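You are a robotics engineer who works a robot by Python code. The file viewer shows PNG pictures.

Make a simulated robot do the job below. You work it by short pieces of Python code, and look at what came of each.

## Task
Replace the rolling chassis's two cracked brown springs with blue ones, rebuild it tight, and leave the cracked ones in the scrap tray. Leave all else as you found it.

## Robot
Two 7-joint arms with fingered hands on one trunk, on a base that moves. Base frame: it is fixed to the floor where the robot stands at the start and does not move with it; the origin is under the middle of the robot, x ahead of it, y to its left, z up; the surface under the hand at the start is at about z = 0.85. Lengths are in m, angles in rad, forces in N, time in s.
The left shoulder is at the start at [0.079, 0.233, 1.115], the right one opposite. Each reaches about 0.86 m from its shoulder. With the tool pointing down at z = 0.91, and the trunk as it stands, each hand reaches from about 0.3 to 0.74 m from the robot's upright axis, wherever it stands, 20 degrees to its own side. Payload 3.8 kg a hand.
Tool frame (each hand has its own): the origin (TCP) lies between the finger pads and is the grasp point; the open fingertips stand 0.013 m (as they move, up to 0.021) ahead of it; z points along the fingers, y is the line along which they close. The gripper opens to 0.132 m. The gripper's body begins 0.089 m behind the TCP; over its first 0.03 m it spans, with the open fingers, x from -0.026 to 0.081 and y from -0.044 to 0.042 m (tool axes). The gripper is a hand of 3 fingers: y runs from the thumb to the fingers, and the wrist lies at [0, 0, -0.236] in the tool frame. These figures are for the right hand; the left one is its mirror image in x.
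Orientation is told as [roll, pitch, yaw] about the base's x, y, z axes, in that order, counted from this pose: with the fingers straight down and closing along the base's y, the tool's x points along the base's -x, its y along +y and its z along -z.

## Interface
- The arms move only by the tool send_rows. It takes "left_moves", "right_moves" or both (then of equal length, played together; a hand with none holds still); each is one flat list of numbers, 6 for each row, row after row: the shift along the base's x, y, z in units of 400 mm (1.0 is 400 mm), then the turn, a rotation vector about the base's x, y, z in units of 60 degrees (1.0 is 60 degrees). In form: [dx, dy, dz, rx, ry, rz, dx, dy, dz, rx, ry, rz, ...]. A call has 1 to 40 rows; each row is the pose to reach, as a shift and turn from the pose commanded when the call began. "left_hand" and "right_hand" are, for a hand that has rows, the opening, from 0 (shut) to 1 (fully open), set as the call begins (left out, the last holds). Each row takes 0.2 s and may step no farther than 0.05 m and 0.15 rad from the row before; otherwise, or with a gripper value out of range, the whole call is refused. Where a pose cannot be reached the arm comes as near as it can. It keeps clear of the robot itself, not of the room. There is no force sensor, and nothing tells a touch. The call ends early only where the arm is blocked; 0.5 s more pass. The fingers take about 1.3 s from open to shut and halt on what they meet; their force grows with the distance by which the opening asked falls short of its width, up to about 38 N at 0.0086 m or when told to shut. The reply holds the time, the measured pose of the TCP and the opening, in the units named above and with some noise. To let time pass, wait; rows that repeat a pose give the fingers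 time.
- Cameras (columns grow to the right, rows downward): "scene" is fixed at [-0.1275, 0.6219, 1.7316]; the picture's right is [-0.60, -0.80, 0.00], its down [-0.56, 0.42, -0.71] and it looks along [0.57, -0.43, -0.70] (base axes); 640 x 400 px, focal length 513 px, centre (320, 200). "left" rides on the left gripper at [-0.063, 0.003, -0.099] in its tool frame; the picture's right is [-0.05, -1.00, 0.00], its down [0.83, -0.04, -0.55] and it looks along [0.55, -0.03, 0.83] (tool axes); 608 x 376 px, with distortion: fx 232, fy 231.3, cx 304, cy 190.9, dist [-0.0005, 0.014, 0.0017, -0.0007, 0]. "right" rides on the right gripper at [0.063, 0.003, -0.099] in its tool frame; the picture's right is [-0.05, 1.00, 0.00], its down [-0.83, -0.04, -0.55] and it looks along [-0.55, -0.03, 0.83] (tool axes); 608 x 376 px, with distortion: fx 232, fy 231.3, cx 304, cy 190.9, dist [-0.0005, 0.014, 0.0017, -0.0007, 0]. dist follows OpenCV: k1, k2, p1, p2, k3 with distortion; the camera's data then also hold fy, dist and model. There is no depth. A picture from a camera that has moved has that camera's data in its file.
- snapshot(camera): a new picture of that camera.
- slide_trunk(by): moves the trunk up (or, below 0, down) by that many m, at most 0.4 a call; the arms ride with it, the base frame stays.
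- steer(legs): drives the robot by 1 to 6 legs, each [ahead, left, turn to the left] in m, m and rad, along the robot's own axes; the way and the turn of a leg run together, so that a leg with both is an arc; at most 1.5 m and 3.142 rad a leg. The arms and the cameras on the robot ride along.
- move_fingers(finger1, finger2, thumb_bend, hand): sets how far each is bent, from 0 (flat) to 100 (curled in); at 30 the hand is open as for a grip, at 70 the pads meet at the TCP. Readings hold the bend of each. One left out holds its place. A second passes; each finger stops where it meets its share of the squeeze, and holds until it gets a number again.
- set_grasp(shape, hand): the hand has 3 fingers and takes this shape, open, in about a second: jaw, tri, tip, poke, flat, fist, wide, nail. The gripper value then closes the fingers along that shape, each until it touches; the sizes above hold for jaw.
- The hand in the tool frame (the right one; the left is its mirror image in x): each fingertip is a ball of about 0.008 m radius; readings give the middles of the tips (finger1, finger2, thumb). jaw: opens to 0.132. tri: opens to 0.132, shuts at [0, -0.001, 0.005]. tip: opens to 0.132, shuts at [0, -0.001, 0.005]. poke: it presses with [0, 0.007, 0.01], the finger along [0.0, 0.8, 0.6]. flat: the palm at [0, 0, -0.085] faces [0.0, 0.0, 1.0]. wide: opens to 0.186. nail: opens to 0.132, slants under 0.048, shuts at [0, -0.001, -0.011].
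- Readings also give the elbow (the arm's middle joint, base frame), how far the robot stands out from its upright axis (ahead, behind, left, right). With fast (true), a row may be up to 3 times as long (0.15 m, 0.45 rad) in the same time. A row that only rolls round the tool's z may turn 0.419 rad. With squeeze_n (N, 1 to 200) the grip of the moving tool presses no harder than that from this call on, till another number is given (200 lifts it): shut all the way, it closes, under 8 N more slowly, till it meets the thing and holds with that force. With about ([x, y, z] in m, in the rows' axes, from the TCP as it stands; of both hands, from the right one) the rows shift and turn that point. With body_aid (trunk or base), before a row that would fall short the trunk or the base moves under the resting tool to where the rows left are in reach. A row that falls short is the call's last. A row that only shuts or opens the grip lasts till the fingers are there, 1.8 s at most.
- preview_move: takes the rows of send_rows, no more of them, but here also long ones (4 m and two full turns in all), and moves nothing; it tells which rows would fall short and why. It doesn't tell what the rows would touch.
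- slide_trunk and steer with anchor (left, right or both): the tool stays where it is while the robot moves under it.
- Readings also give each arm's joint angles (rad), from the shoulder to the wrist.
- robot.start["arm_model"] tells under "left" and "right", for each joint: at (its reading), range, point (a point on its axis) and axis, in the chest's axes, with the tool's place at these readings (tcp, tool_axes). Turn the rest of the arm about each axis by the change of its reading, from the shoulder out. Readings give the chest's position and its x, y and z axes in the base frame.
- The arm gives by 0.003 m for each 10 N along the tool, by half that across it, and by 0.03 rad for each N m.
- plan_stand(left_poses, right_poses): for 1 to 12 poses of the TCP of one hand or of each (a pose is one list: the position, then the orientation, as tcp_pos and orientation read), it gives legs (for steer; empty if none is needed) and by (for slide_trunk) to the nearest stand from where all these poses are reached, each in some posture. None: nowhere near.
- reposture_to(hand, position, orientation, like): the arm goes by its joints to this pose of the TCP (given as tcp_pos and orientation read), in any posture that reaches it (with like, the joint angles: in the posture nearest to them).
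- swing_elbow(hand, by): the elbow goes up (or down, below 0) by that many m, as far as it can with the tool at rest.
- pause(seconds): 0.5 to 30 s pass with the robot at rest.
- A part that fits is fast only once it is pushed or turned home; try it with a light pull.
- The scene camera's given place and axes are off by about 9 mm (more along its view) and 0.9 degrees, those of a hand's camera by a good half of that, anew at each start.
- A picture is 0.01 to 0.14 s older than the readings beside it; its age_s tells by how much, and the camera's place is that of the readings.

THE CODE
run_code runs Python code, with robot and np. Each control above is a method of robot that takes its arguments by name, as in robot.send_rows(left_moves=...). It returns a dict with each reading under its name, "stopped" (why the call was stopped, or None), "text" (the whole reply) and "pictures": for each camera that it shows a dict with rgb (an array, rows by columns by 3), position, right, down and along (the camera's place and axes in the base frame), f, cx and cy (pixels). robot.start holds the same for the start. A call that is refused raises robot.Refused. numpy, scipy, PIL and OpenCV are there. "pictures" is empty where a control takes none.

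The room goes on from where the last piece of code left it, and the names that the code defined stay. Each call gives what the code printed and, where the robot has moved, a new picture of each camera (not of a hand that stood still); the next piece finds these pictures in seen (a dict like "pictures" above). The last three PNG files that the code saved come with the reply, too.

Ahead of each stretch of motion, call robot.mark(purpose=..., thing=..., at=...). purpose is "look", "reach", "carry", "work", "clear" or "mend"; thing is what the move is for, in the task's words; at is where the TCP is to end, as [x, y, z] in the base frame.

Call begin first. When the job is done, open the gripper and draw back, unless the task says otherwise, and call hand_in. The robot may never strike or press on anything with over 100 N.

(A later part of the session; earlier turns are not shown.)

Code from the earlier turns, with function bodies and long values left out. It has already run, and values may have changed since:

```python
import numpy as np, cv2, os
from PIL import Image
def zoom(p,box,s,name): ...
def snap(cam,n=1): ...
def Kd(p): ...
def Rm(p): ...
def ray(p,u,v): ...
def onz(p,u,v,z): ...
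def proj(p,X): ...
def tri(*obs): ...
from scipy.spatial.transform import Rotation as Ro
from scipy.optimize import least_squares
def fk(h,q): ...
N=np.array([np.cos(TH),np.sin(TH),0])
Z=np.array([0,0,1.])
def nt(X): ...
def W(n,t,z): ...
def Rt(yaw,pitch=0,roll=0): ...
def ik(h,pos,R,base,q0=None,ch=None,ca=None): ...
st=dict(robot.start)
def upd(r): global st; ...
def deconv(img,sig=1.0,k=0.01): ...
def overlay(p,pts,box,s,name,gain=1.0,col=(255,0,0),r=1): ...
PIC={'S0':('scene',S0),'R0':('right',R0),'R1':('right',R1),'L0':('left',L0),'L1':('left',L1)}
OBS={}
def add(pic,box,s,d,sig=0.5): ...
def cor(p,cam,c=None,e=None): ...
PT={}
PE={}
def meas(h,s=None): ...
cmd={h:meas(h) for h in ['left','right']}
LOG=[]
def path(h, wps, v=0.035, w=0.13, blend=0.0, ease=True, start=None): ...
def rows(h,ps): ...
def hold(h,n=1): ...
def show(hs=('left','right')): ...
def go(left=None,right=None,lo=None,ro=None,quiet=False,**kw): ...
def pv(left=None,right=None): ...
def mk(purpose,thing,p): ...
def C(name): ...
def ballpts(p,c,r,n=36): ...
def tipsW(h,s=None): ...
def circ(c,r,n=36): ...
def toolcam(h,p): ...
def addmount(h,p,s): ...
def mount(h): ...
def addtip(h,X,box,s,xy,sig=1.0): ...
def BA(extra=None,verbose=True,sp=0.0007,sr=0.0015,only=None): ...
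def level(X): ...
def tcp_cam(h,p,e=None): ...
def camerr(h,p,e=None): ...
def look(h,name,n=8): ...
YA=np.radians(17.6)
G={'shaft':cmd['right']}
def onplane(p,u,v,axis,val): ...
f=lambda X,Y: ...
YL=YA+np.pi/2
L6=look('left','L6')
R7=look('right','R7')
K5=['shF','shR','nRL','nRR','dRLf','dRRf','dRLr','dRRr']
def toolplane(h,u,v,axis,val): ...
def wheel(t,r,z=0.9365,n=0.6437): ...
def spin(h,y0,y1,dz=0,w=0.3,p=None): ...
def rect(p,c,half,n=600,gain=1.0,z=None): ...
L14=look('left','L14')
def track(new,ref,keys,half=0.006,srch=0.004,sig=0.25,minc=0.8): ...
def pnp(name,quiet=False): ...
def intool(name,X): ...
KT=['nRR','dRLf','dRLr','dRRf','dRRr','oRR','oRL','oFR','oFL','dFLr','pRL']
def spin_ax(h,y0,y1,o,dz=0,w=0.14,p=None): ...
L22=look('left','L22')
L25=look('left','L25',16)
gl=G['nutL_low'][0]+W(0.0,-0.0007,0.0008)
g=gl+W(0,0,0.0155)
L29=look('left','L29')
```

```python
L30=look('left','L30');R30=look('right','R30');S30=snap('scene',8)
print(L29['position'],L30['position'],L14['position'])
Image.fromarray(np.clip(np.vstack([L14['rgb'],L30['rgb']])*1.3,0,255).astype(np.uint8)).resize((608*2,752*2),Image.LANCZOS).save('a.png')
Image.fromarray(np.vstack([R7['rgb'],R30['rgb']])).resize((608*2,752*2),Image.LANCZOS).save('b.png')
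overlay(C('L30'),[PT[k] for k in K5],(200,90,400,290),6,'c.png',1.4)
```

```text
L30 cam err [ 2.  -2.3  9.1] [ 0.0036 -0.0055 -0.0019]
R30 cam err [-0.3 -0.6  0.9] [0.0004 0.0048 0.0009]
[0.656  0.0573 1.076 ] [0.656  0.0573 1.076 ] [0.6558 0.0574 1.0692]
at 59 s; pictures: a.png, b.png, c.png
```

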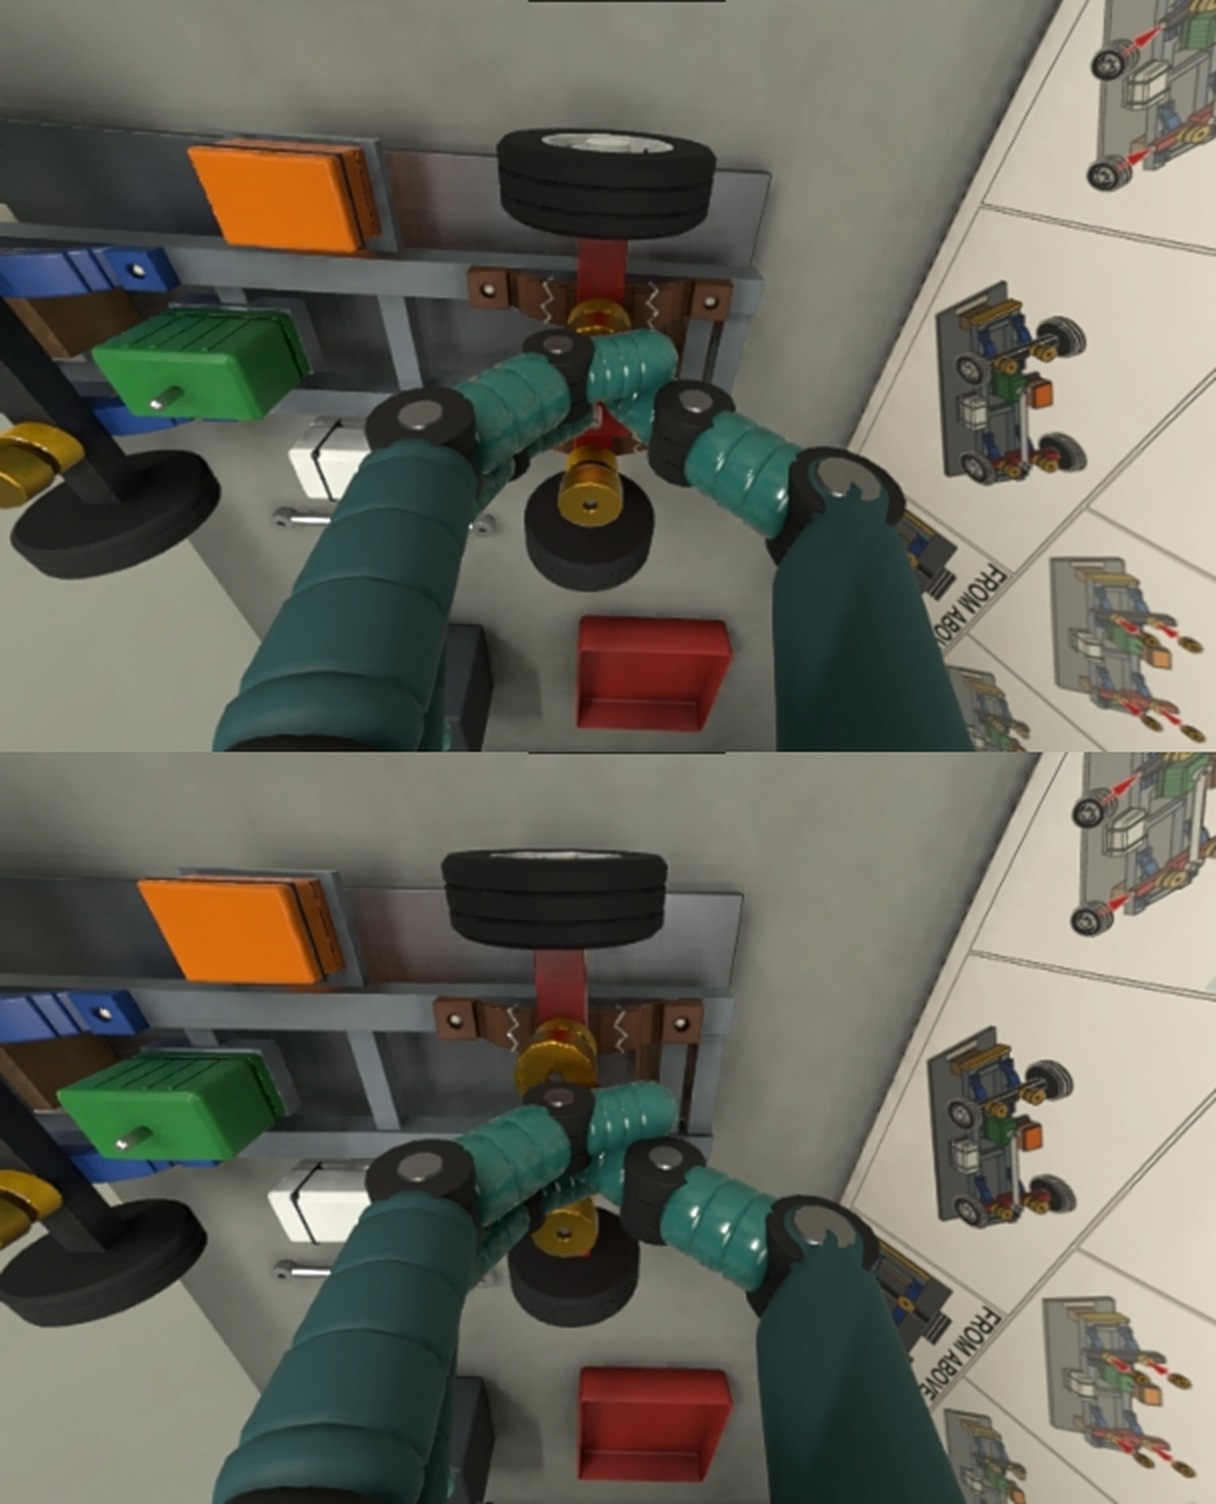

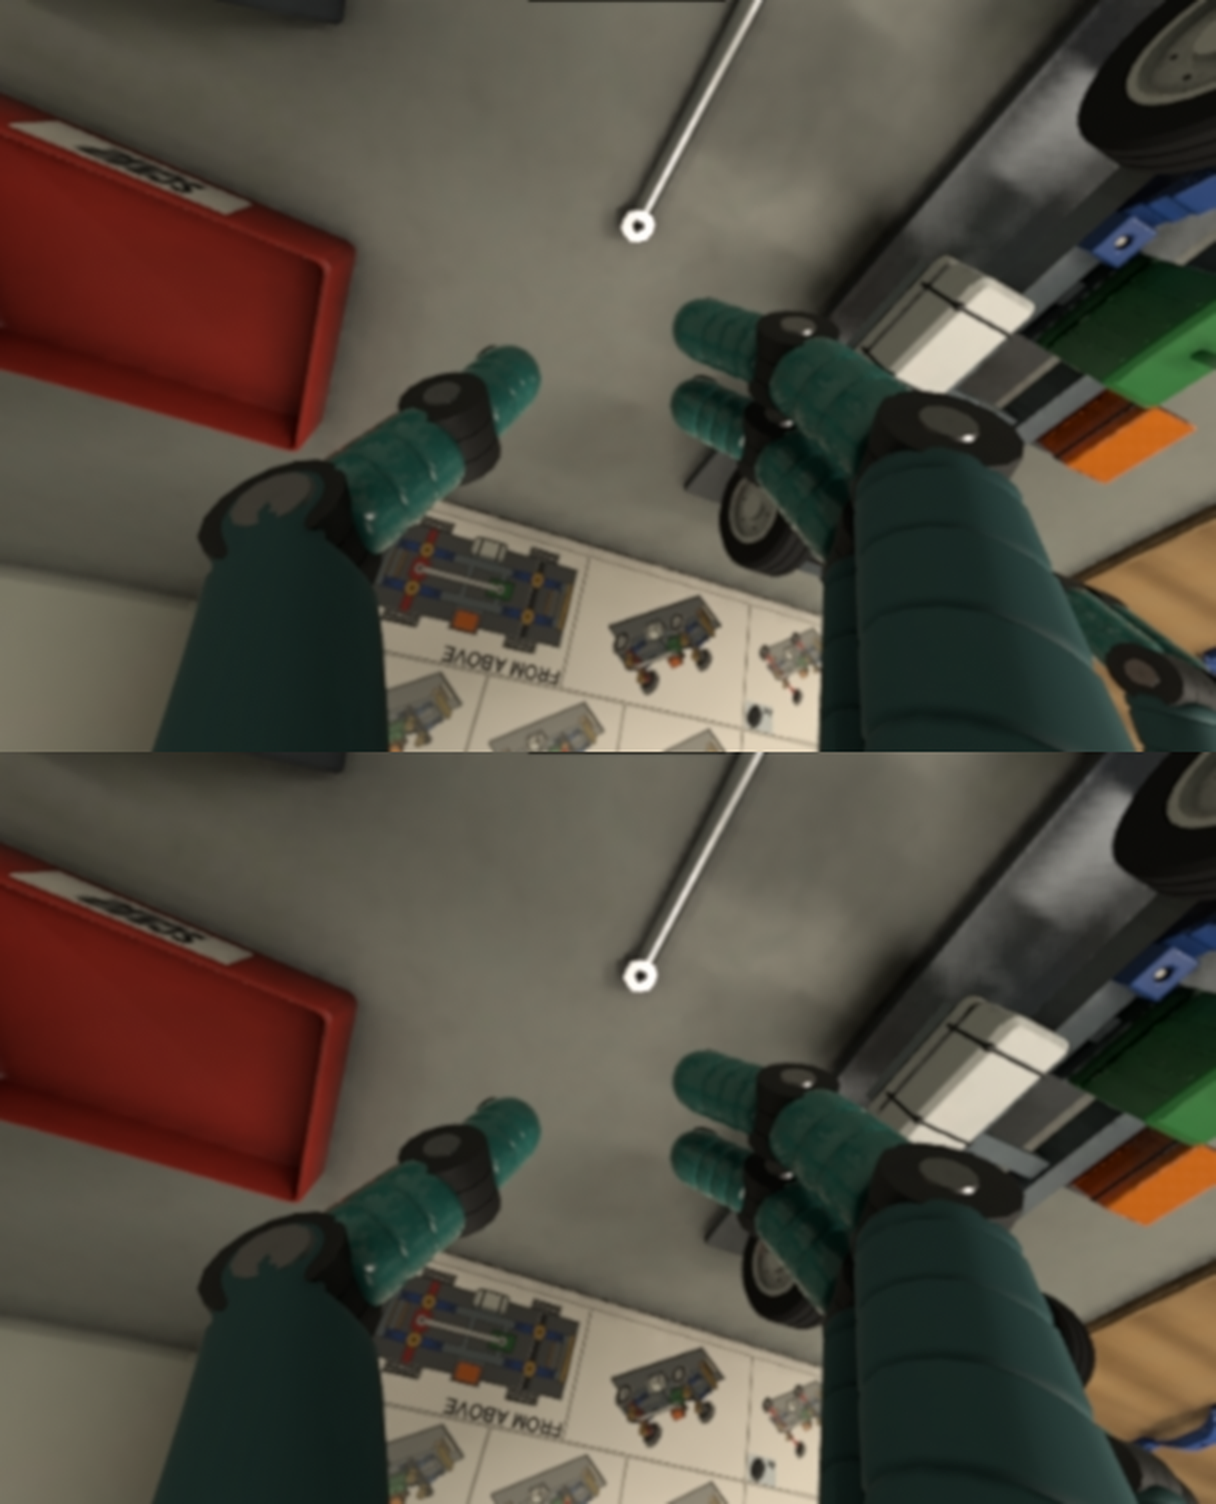

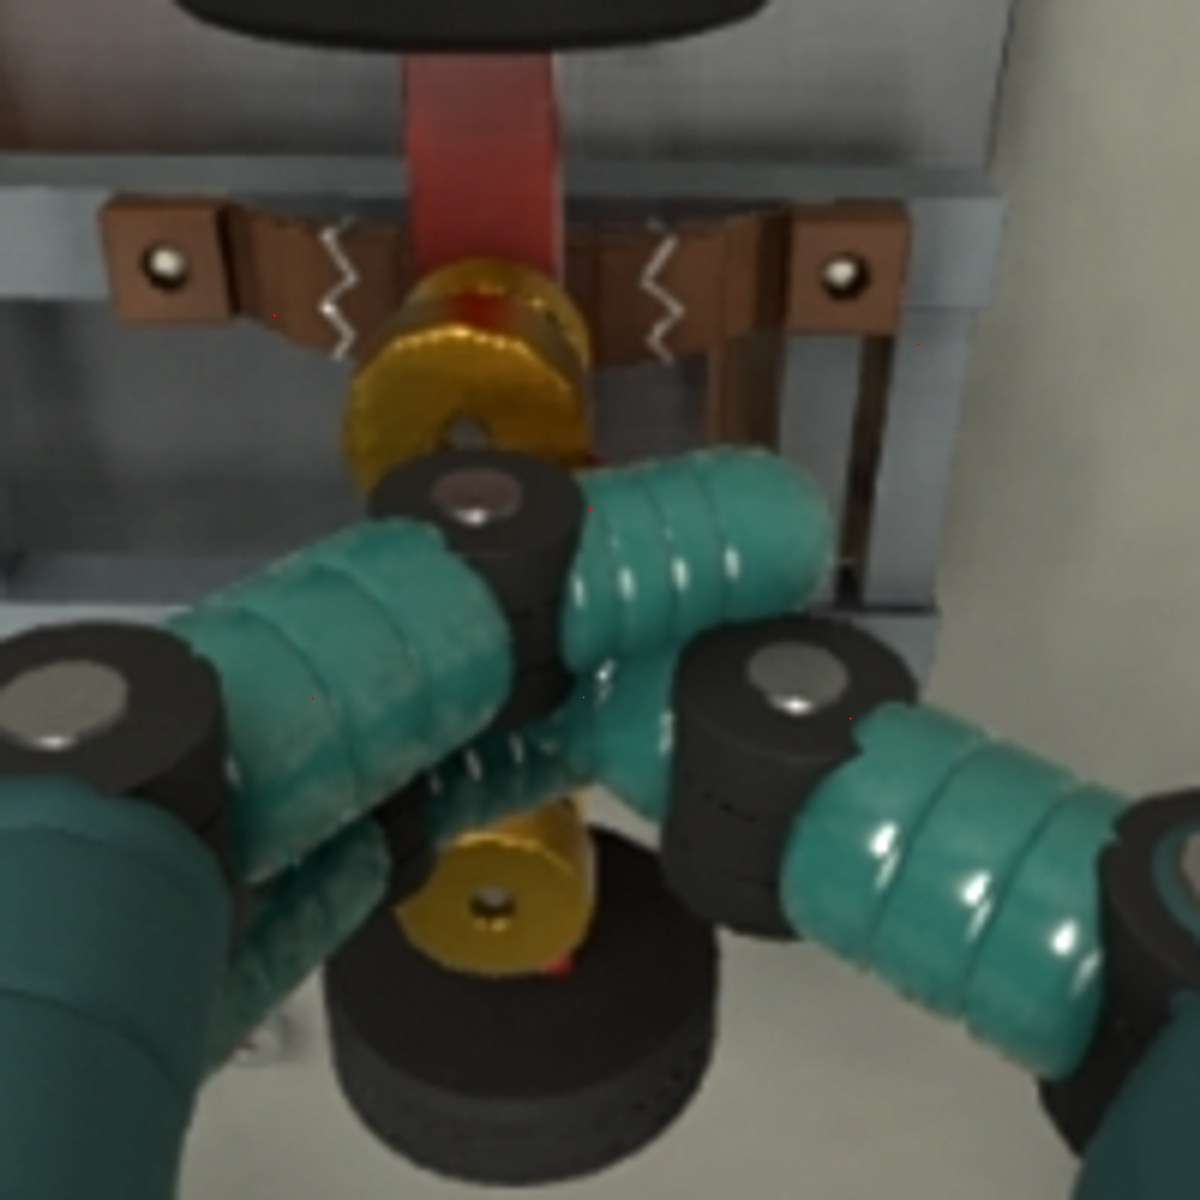

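```python
g=cmd['left'][0]+W(0,0,0.03)
mk('clear','left rear nut',g)
go(left=path('left',[(g,None,0.008)],blend=0.4),lo=0.3)
L31=look('left','L31');R31=look('right','R31')
overlay(C('L31'),[PT[k] for k in K5],(180,50,420,290),6,'c.png',1.4)
for i,(c,s) in enumerate(LOG[-16:]): print(i,s['time'],np.round(nt(np.array(s['left_tcp_pos'])-c['left'][0])*1e3,1),s['chest position'],s['left_bend'],s['left_gripper_width'])
```

```text
left ntz [ 0.6451 -0.1976  0.9977] err mm [-0.8 -0.4 -0.1] rot err [ 0.003 -0.001 -0.004] w 0.0402 tips [[-0.012, 0.0281, 0.0053], [0.0117, 0.0274, 0.0048], [0.0001, -0.029, 0.0042]] q [2.288, 0.611, -1.515, 1.255, -1.197, 1.564, 1.169]
L31 cam err [-0.2 -0.8 -0.3] [ 0.0048  0.0003 -0.0022]
R31 cam err [-0.3 -0.1  0.2] [0.     0.0056 0.001 ]
0 40.4 [-0.7 -1.  -4.8] [0.1803, -0.1103, 1.1042] [67.0, 66.0, 66.0] 0.0149
1 41.2 [ 0.1 -1.2 -5.2] [0.1805, -0.1104, 1.1043] [67.0, 66.0, 66.0] 0.0145
2 41.9 [ 0.9  1.  -1.6] [0.18, -0.1101, 1.1044] [68.0, 66.0, 66.0] 0.0145
3 43.0 [0.5 2.5 0.6] [0.1816, -0.1083, 1.1034] [69.0, 65.0, 66.0] 0.0145
4 44.8 [ 0.6 -0.2  0.4] [0.1798, -0.1092, 1.1022] [65.0, 62.0, 63.0] 0.0251
5 46.1 [ 1.9  0.5 -0. ] [0.1802, -0.1088, 1.1021] [68.0, 67.0, 67.0] 0.0156
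6 46.8 [ 1.4  1.6 -8.3] [0.182, -0.1091, 1.102] [68.0, 66.0, 67.0] 0.0149
7 47.6 [  2.7   1.2 -10.2] [0.1824, -0.1091, 1.1021] [68.0, 66.0, 67.0] 0.014
8 48.3 [ 2.4  2.  -3.4] [0.1808, -0.1092, 1.1035] [68.0, 67.0, 67.0] 0.0142
9 50.5 [-0.4 -2.2  1. ] [0.1806, -0.1096, 1.1033] [62.0, 62.0, 61.0] 0.0276
10 52.0 [ 0.8 -1.3 -1.9] [0.1806, -0.11, 1.1029] [67.0, 67.0, 66.0] 0.0152
11 53.3 [-0.1 -2.6 -1.1] [0.1806, -0.1102, 1.1029] [66.0, 69.0, 65.0] 0.0147
12 55.5 [ 1.1 -0.8 -0.3] [0.1803, -0.1098, 1.1029] [62.0, 61.0, 62.0] 0.0277
13 56.6 [ 0.7  2.3 -1.3] [0.1821, -0.1092, 1.1029] [69.0, 68.0, 66.0] 0.0185
14 58.5 [ 4.9 -0.4  0.6] [0.1833, -0.1086, 1.1032] [80.0, 63.0, 71.0] 0.0066
15 60.2 [-0.8 -0.4 -0.1] [0.1803, -0.11, 1.103] [58.0, 58.0, 58.0] 0.0402
at 60 s; pictures: scene, left, c.png
```

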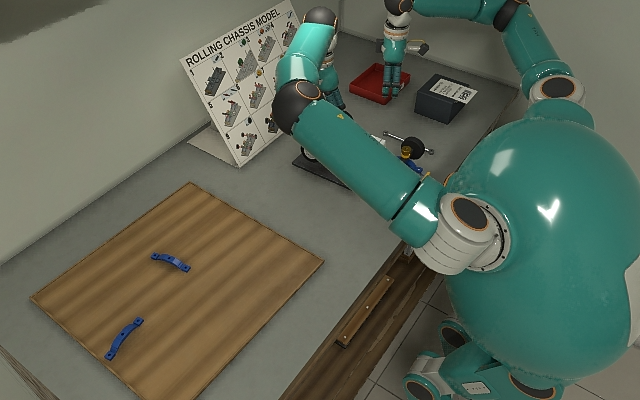

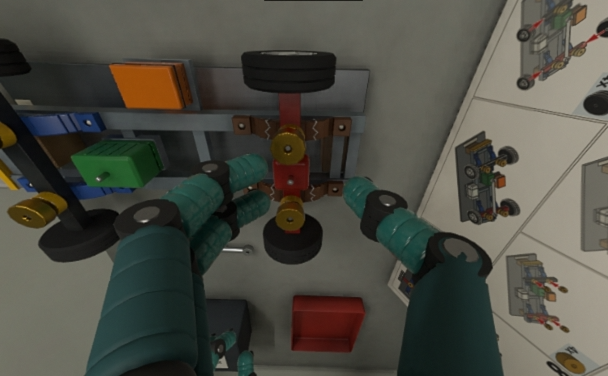

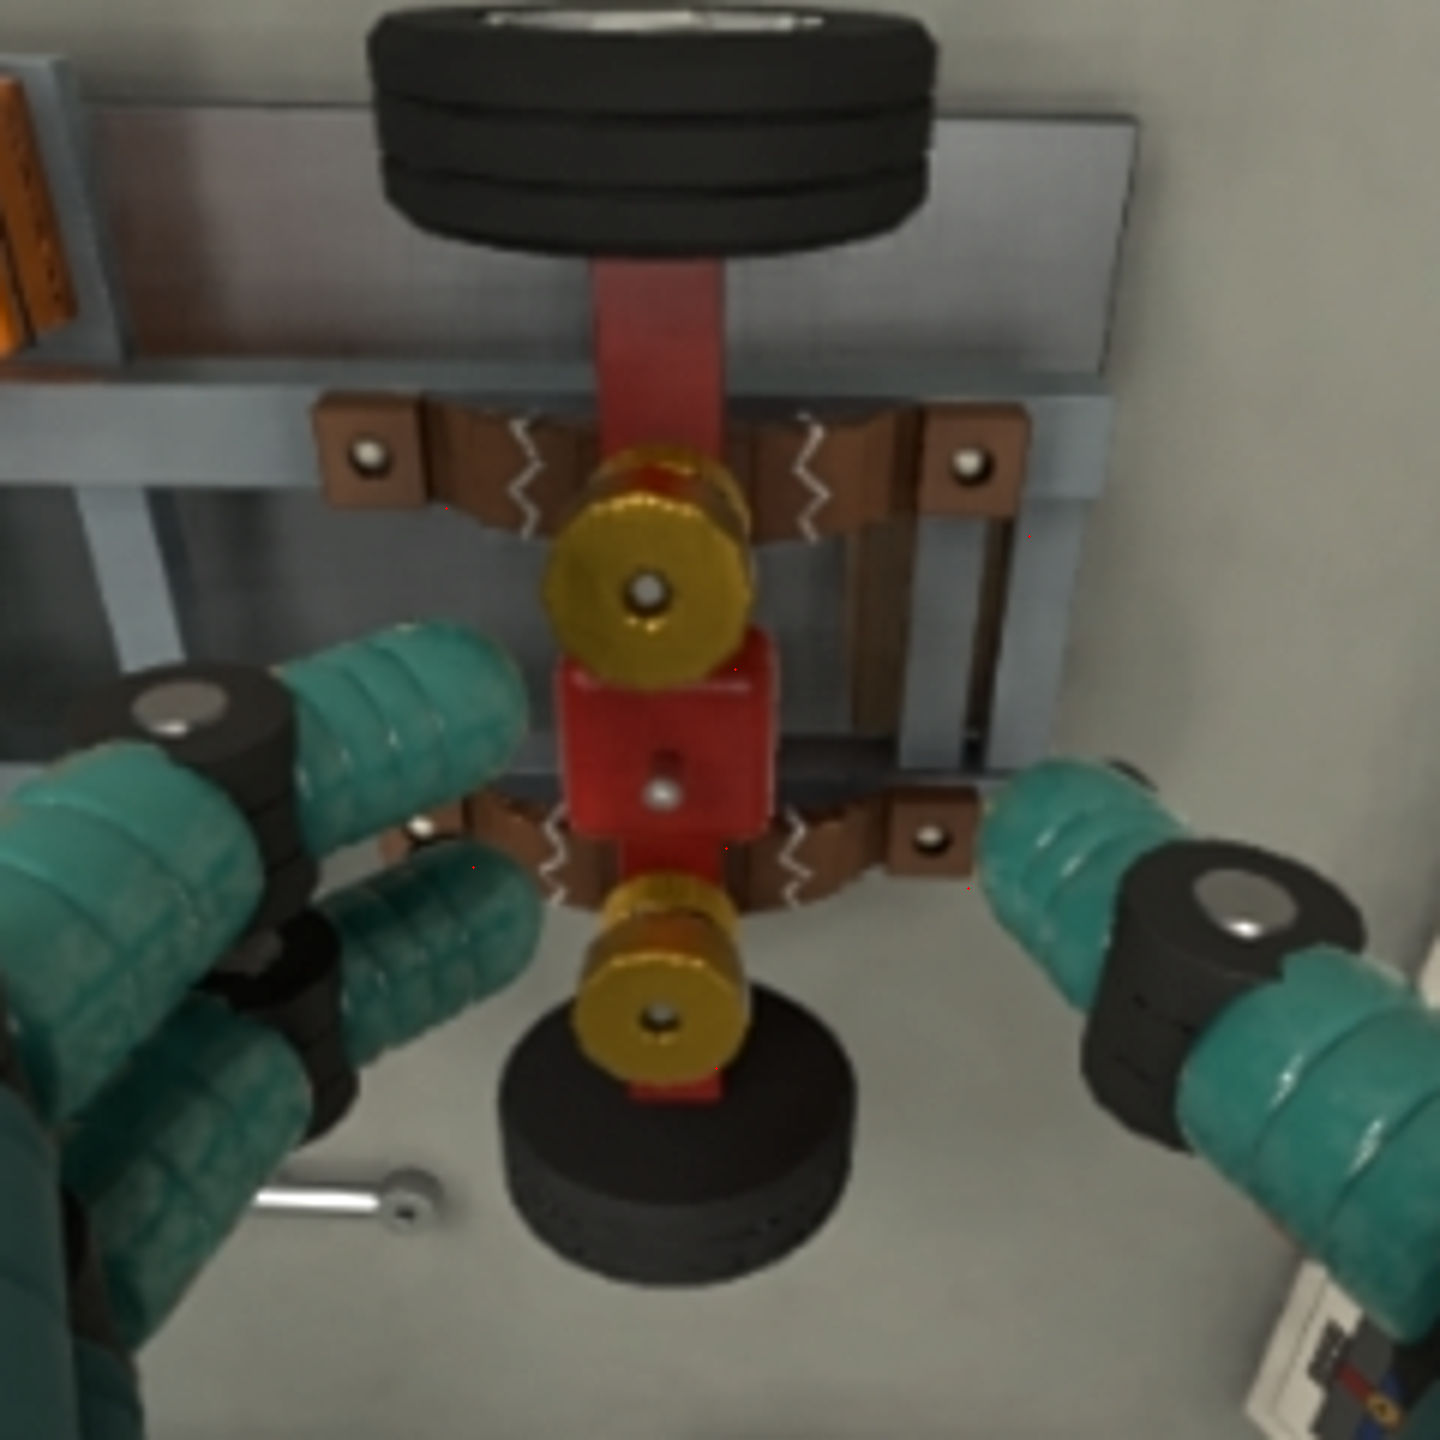

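```python
# static features: sheet plane from triangulation
def lk(a,b,pts,win=15):
    ga=cv2.cvtColor(a['rgb'],cv2.COLOR_RGB2GRAY);gb=cv2.cvtColor(b['rgb'],cv2.COLOR_RGB2GRAY)
    q,s,e=cv2.calcOpticalFlowPyrLK(ga,gb,np.float32(pts).reshape(-1,1,2)-.5,None,winSize=(win,win),maxLevel=2,criteria=(3,50,0.001));return q[:,0]+.5,s[:,0],e[:,0]
ga=cv2.cvtColor(L22['rgb'],cv2.COLOR_RGB2GRAY)
m=np.zeros_like(ga);m[5:235,490:603]=255;m[300:370,500:603]=255
ps=cv2.goodFeaturesToTrack(ga,60,0.02,6,mask=m)[:,0]+.5
c22=C('L22');P0=PT['shBR'];tl=np.radians(25);nrm=-N*np.cos(tl)+Z*np.sin(tl)
Xs=np.array([(lambda o,d:o+d*((P0-o)@nrm)/(d@nrm))(*ray(c22,*p)) for p in ps])
pb=np.array([(293,326),(366,327),(240,275),(141,272)],float);Xb=np.array([onz(c22,*p,z) for p,z in zip(pb,(0.878,0.878,0.865,0.865))])
ps=np.r_[ps,pb[:3]];Xs=np.r_[Xs,Xb[:3]]
m=np.zeros_like(ga);m[75:165,10:230]=255;m[75:185,330:395]=255;m[165:300,5:130]=255
pc=np.array([proj(c22,PT[k])[0] for k in ['oRR','oRL','oFR','oFL','dFLr','dRLr','nRR','shR','shF','pRL']]);Xc=np.array([PT[k] for k in ['oRR','oRL','oFR','oFL','dFLr','dRLr','nRR','shR','shF','pRL']])
def solve(X,q,base):
    f=lambda e:np.r_[(proj(cor(base,'left',np.zeros(6),e),X)-q).ravel(),e[3:]*3]
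    s=least_squares(f,np.zeros(6),x_scale=.001,loss='soft_l1',f_scale=.1);return s.x,np.median(np.abs(s.fun))
for nm in ['L23','L24','L25','L28']:
    b=PIC[nm][1];q,_,_=lk(L22,b,ps);e1,r1=solve(Xs,q,c22);cs=cor(c22,'left',np.zeros(6),e1)
    q,_,_=lk(L22,b,pc,11);d=q-proj(cs,Xc)
    print(nm,'cam move',np.round(nt(e1[:3])*1e3,2),np.round(nt(e1[3:]),4),round(r1,3),'chassis px shift',np.round(d,1).tolist())
print('px per mm lift',np.round(proj(c22,Xc+Z*.001)-proj(c22,Xc),1).tolist())
```

```text
L23 cam move [ 0.98 -0.05  0.72] [0.0017 0.0065 0.0013] 0.034 chassis px shift [[-0.2, 0.1], [-0.3, -0.3], [-0.1, -0.1], [-0.3, 0.0], [-0.3, 0.0], [0.1, -0.1], [0.1, -0.1], [0.1, 0.2], [-0.5, 0.0], [0.2, -0.1]]
L24 cam move [ 0.85 -0.67  2.95] [0.0056 0.0065 0.0024] 0.039 chassis px shift [[-0.9, 1.0], [-0.9, 0.8], [-1.1, 0.8], [-1.6, 0.8], [-1.1, 0.7], [0.1, 1.4], [-0.7, 1.8], [-0.8, 2.0], [-1.6, 0.9], [0.3, 0.7]]
L25 cam move [0.5  0.25 0.96] [0.002  0.0038 0.0029] 0.037 chassis px shift [[-0.2, -0.2], [-0.2, -0.4], [-0.4, -0.4], [-0.6, -0.3], [-0.5, -0.2], [-0.2, -0.4], [-0.1, -0.3], [-0.3, -0.1], [-0.5, -0.2], [-0.3, -0.4]]
L28 cam move [ 0.22 -0.73  0.13] [ 0.0057  0.0025 -0.0048] 0.034 chassis px shift [[-0.2, 0.0], [-0.3, -0.3], [-0.4, -0.2], [-0.7, -0.2], [-0.8, -0.4], [-0.1, -0.3], [-0.0, -0.1], [0.1, -0.1], [-0.6, -0.1], [-0.2, -0.2]]
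px per mm lift [[-0.9, 0.7], [-1.1, 0.4], [-1.3, 0.6], [-1.7, 0.4], [-1.6, 0.7], [0.3, 0.7], [-0.1, 1.4], [-0.1, 1.2], [-1.7, 1.2], [0.4, 0.3]]
at 60 s; pictures: none, as the robot has not moved
```

```python
STATIC=['boxc','shBR']
def move_chassis(d,c,refs):
    # rigid move of all chassis points (and of the reference pictures with them)
    global YA
    Rz=Ro.from_euler('z',d[2]).as_matrix();f=lambda X:c+Rz@(X-c)+W(d[0],d[1],0)
    for k in PT:
        if k not in STATIC: PT[k]=f(PT[k])
    for nm in refs:
        h,p=PIC[nm];q=cor(p,h,np.zeros(6),PE.get(nm));q['position']=f(q['position'])
        for a in ('right','down','along'): q[a]=Rz@q[a]
        PIC[nm]=(h,q);PE[nm]=np.zeros(6)
    YA+=d[2]
def fit_chassis(names):
    c=PT['shR'].copy();o=[(a,k,*OBS[(a,k)]) for a,k in OBS if a in names and k in PT]
    def f(x):
        Rz=Ro.from_euler('z',x[2]).as_matrix();r=[]
        for i,a in enumerate(names):
            cc=cor(PIC[a][1],PIC[a][0],None,x[3+6*i:9+6*i]);oo=[q for q in o if q[0]==a]
            uv=proj(cc,[c+Rz@(PT[q[1]]-c)+W(x[0],x[1],0) for q in oo]);r+=[((uv-np.array([q[2:4] for q in oo]))/np.array([q[4] for q in oo])[:,None]).ravel(),x[3+6*i:9+6*i]/np.r_[[.0006]*3,[.0015]*3]]
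        return np.concatenate(r)
    s=least_squares(f,np.zeros(3+6*len(names)),x_scale=.001,loss='soft_l1');print('chassis move',s.x[:3],'max res',np.abs(s.fun).max().round(2))
    for i,a in enumerate(names): PE[a]=s.x[3+6*i:9+6*i]
    return s.x[:3],c
add('L31',(180,50),6,dict(nRL=(648,593),nRR=(660,1018),dRLf=(370,456),dRLr=(970,466),dRRf=(422,829),dRRr=(931,838),pRL=(1139,122),shR=(662,793)),0.3)
OBS[('L31','dFLr')]=(90,122.5,1.0);OBS[('L31','shF')]=(99,179,1.0)
REFS=['L6','L7','L12','L5','L2','R2','R3','R4','R5','L15','L21','L1','R1']
d,c=fit_chassis(['L31']);move_chassis(d,c,REFS)
print(track('L31','L6',KT));d,c=fit_chassis(['L31']);move_chassis(d,c,REFS)
print(np.degrees(YA),nt(PT['nRL']),nt(PT['nRR']));pnp('L31')
overlay(C('L31'),[PT[k] for k in PT],(0,30,420,290),3.5,'c.png',1.4)
```

```text
chassis move [-0.0088  0.0086  0.0348] max res 1.68
{'nRR': 0.92, 'dRLf': 0.95, 'dRLr': 0.97, 'dRRf': 0.77, 'dRRr': 0.94, 'oRR': 0.98, 'oRL': 0.95, 'oFR': 0.99, 'oFL': 0.96, 'dFLr': 0.97, 'pRL': 0.92}
chassis move [0.0002 0.0003 0.0003] max res 2.94
19.61012912679734 [ 0.6341 -0.1884  0.9628] [ 0.6367 -0.2482  0.9627]
L31 tcp [ 0.6459 -0.1981  0.9966] err mm [-0.06 -0.86 -1.26] rot [ 0.0039 -0.0007 -0.0022] n 14 res 0.88
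at 60 s; pictures: c.png
```

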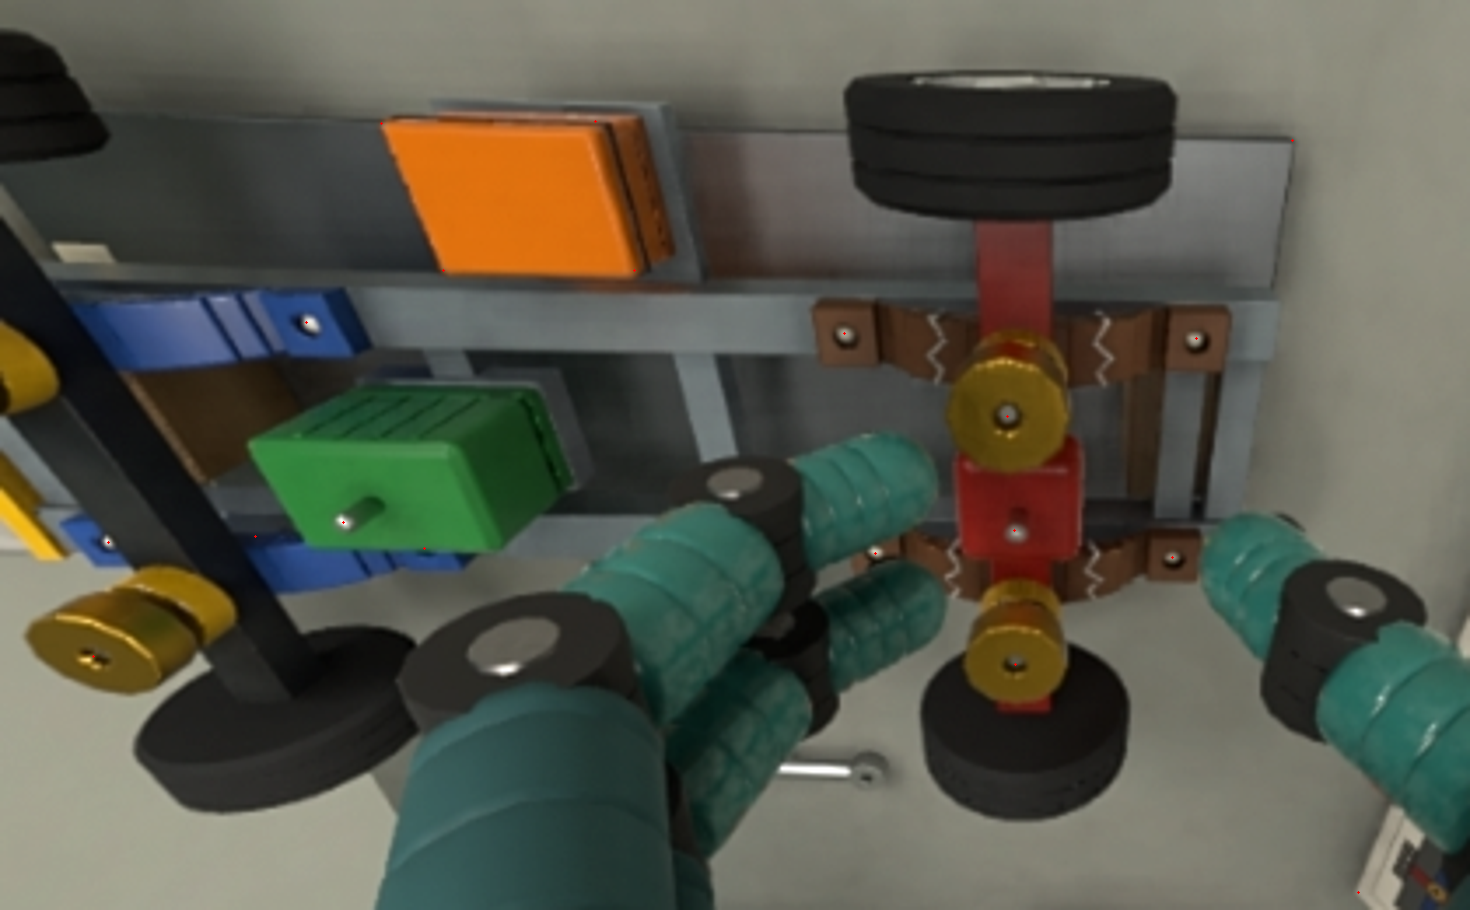

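```python
YL=YA+np.pi/2
def tcp_for(X,yaw,o): return np.array(X)-Rt(yaw)@np.array(o)
gl=tcp_for(PT['nRL'],YL,[-0.0009,0.0025,-0.0105])-W(0,-0.0013,-0.0003)
mk('mend','left rear nut',gl)
go(left=path('left',[(gl+W(0,0,0.025),Rt(YL)),(gl,Rt(YL),0.007)],v=0.012,blend=0.4),lo=0.23)
L32=look('left','L32');track('L32','L21',KT);pnp('L32');o=intool('L32',PT['nRL']);print('   nut in tool',o)
r=upd(robot.move_fingers(finger1=70,finger2=70,thumb_bend=70,hand='left'));show(['left']);print(st['left_bend'])
L33=look('left','L33');track('L33','L21',KT);pnp('L33');o=intool('L33',PT['nRL']);print('   nut in tool',o)
overlay(C('L33'),[PT[k] for k in K5],(220,110,400,290),6,'a.png',1.4)
```

```text
left ntz [ 0.6363 -0.1889  0.9517] err mm [-0.3 -1.  -0.9] rot err [ 0.003  0.002 -0.003] w 0.0304 tips [[-0.0115, 0.0226, 0.0046], [0.0123, 0.0233, 0.0049], [-0.0001, -0.0235, 0.004]] q [2.253, 0.651, -1.58, 1.382, -1.218, 1.457, 1.257]
L32 cam err [-1.2  1.1 -1.3] [0.0044 0.0013 0.0003]
L32 tcp [ 0.6365 -0.1882  0.9521] err mm [-0.07 -0.39 -0.55] rot [0.0036 0.001  0.    ] n 7 res 0.2
   nut in tool [-0.      0.0025 -0.0107]
left ntz [ 0.6374 -0.1879  0.9539] err mm [ 0.8 -0.   1.3] rot err [ 0.001  0.003 -0.003] w 0.0115 tips [[-0.0122, 0.0111, 0.0072], [0.0123, 0.013, 0.0092], [0.0003, -0.0118, 0.0051]] q [2.255, 0.653, -1.576, 1.377, -1.215, 1.461, 1.253]
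[67.0, 65.0, 70.0]
L33 cam err [0.5 0.5 1.4] [0.0006 0.0036 0.0011]
L33 tcp [ 0.637  -0.1877  0.9534] err mm [0.42 0.1  0.82] rot [0.0006 0.003  0.0005] n 8 res 0.23
   nut in tool [ 0.0005  0.003  -0.0094]
at 63 s; pictures: scene, left, a.png
```

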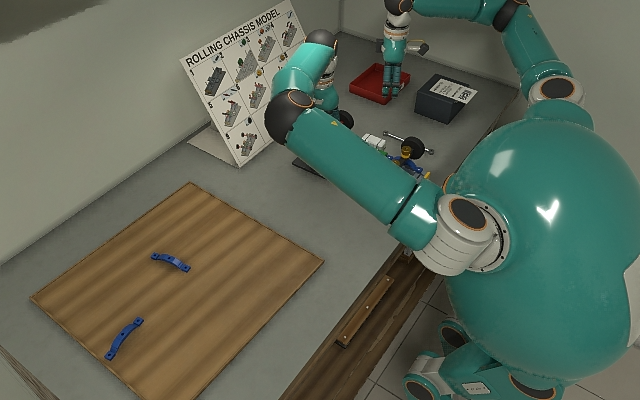

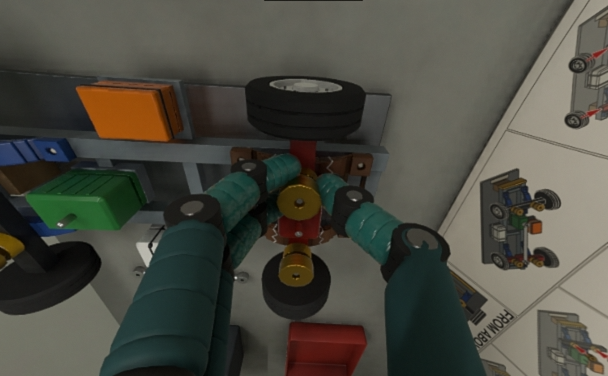

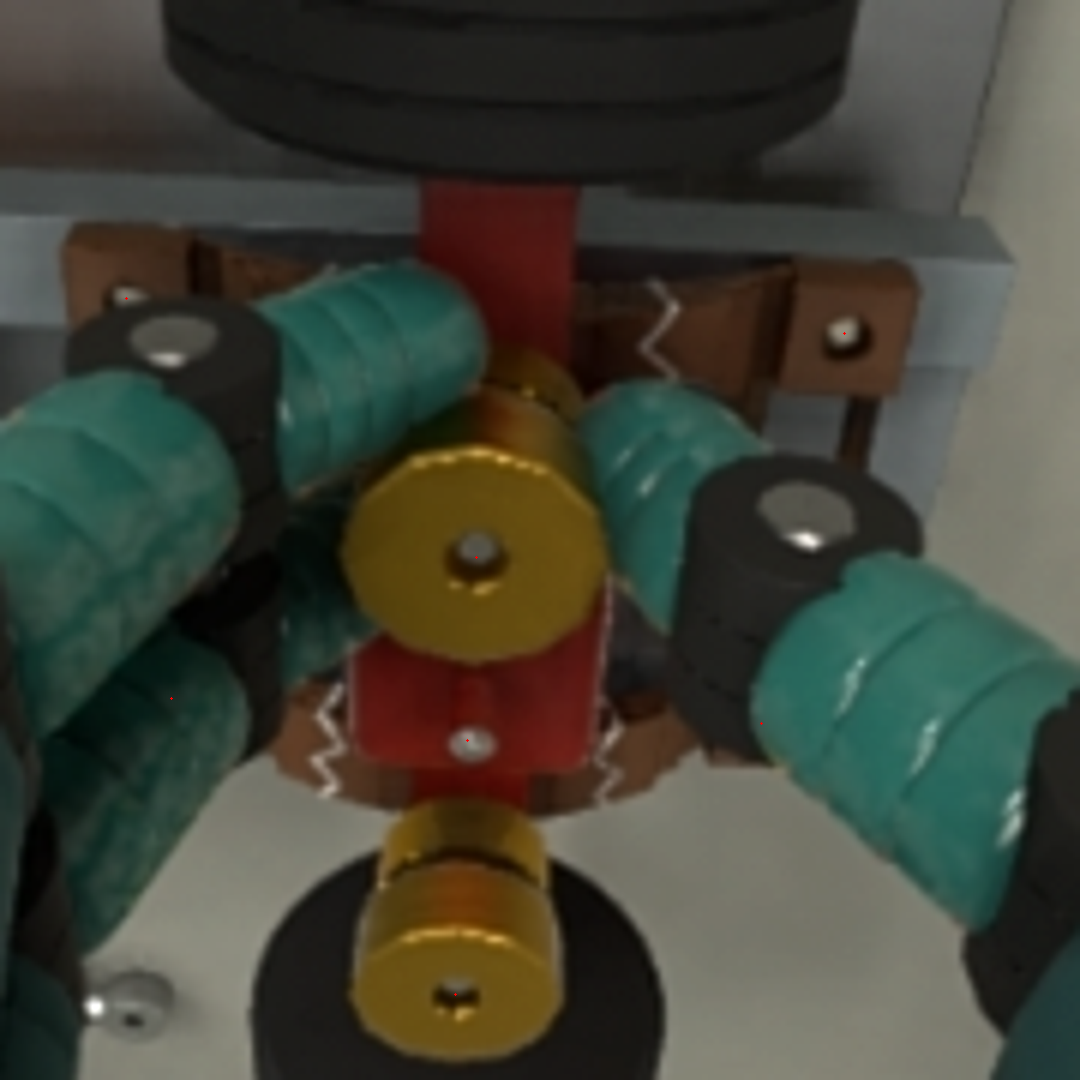

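```python
G['nutL_low']=cmd['left']
g=cmd['left'][0]+W(0,0,0.012);mk('work','left rear nut',g)
go(left=path('left',[(g,None,0.003)]));print(st['left_bend'])
L34=look('left','L34');track('L34','L21',KT);pnp('L34');o=intool('L34',PT['nRL']);print('   nut in tool',o)
overlay(C('L34'),[PT[k] for k in K5],(220,110,400,290),6,'a.png',1.4)
```

```text
left ntz [ 0.6385 -0.1875  0.9585] err mm [ 1.9  0.4 -6.1] rot err [ 0.003  0.    -0.001] w 0.0075 tips [[-0.0122, 0.0072, 0.0039], [0.0118, 0.0157, 0.0097], [0.0003, -0.0118, 0.0051]] q [2.262, 0.654, -1.573, 1.375, -1.213, 1.47, 1.253]
[70.0, 64.0, 69.0]
L34 cam err [ 1.4  0.9 -4.9] [ 0.0029 -0.0039  0.001 ]
L34 tcp [ 0.6376 -0.1847  0.9585] err mm [ 1.02  3.1  -6.12] rot [ 0.0045 -0.0007  0.0133] n 7 res 0.53
   nut in tool [ 0.0034  0.0038 -0.0043]
at 64 s; pictures: scene, left, a.png
```

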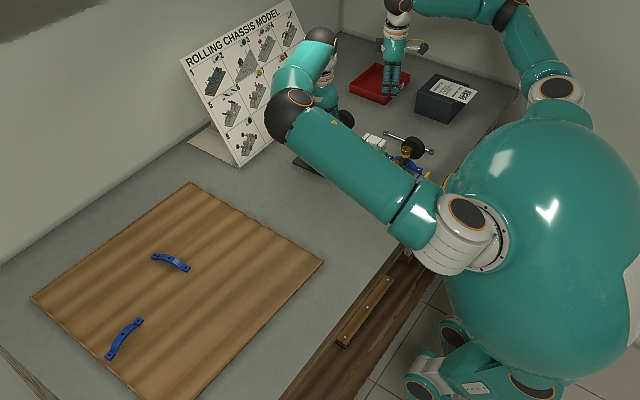

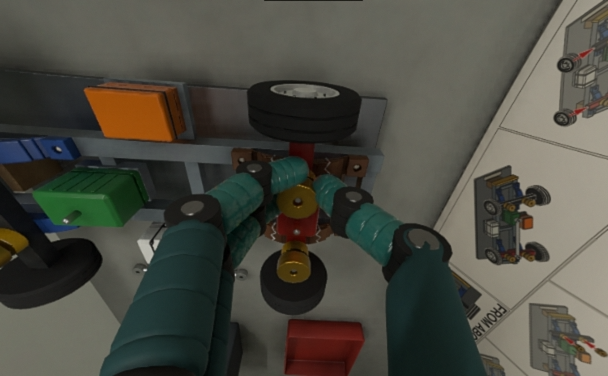

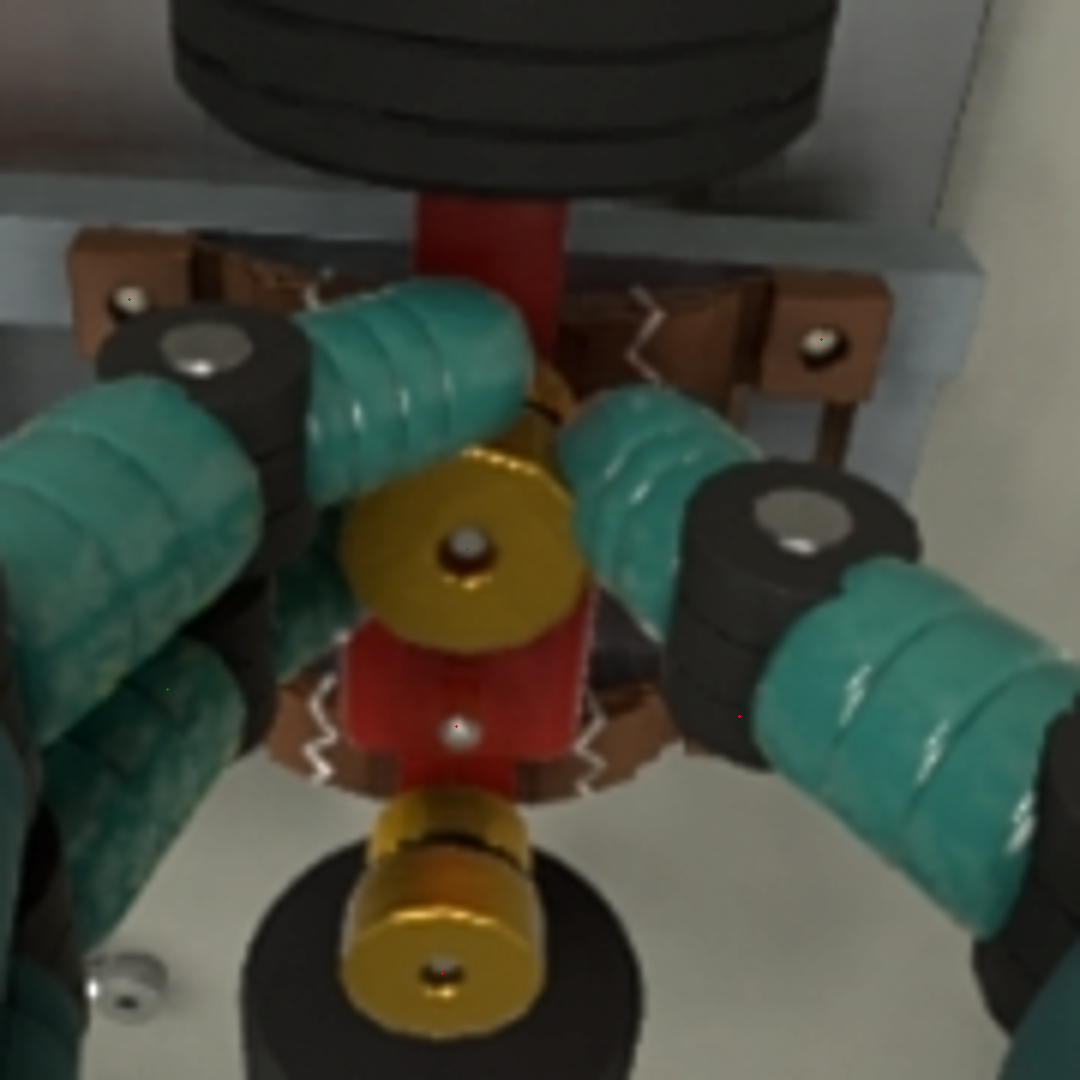

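```python
def cax():
    return np.array([np.cos(YA),np.sin(YA),0]),np.array([-np.sin(YA),np.cos(YA),0])
g=cmd['left'][0]-W(0,0,0.005)
mk('clear','left rear nut',g)
go(left=[(g,Rt(YL))]*2,quiet=True)
A_,B_=cax();ctr=PT['shR']*[1,1,0]+W(0,-0.002,0)
wl=ctr+0.0725*B_+Z*0.995;wr=ctr-0.0725*B_+Z*0.995
pl=hold('left',2)+path('left',[(g+W(0,0,0.028),None,0.012),(wl,Rt(YL))],v=0.02,blend=0.5)
pr=path('right',[(wr,Rt(YL))],v=0.02,blend=0.6)
pv(pl,pr)
mk('reach','rear wheels',wl)
go(pl[:4],pr[:4],lo=0.25,ro=0.6,quiet=True)
go(pl[4:] ,pr[4:],lo=0.6)
L35=look('left','L35');R35=look('right','R35')
overlay(C('L35'),[PT[k] for k in PT],(100,50,500,330),3.5,'a.png',1.4)
overlay(C('R35'),[PT[k] for k in PT],(100,50,500,330),3.5,'b.png',1.2)
```

```text
10 every row is in reach
left fingertips at the last pose, as now bent (base frame): [[0.639, 0.053, 0.992], [0.637, 0.026, 0.985], [0.658, 0.047, 0.991]]
right fingertips at the last pose, as now bent (base frame): [[0.677, -0.113, 0.99], [0.669, -0.09, 0.99], [0.72, -0.085, 0.991]]
left ntz [ 0.6324 -0.1487  0.9934] err mm [ 0.3 -1.1 -1.6] rot err [ 0.005 -0.001 -0.005] w 0.0797 tips [[-0.0116, 0.0466, 0.006], [0.0116, 0.0476, 0.0063], [-0.0005, -0.0491, 0.0044]] q [2.292, 0.78, -1.548, 1.464, -1.183, 1.522, 1.232]
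right ntz [ 0.6383 -0.2938  0.9947] err mm [-0.3 -1.3 -0.3] rot err [ 0.    -0.001  0.001] w 0.078 tips [[0.0121, 0.0478, 0.0055], [-0.0116, 0.0464, 0.0049], [0.0011, -0.0477, 0.0043]] q [1.984, 0.913, -1.124, 1.532, 1.71, -1.785, -2.149]
L35 cam err [-0.6 -1.7 -1.3] [ 0.0017  0.0003 -0.0012]
R35 cam err [0.1 0.1 1.5] [ 0.0007 -0.0019  0.0012]
at 68 s; pictures: scene, right, left, a.png, b.png
```

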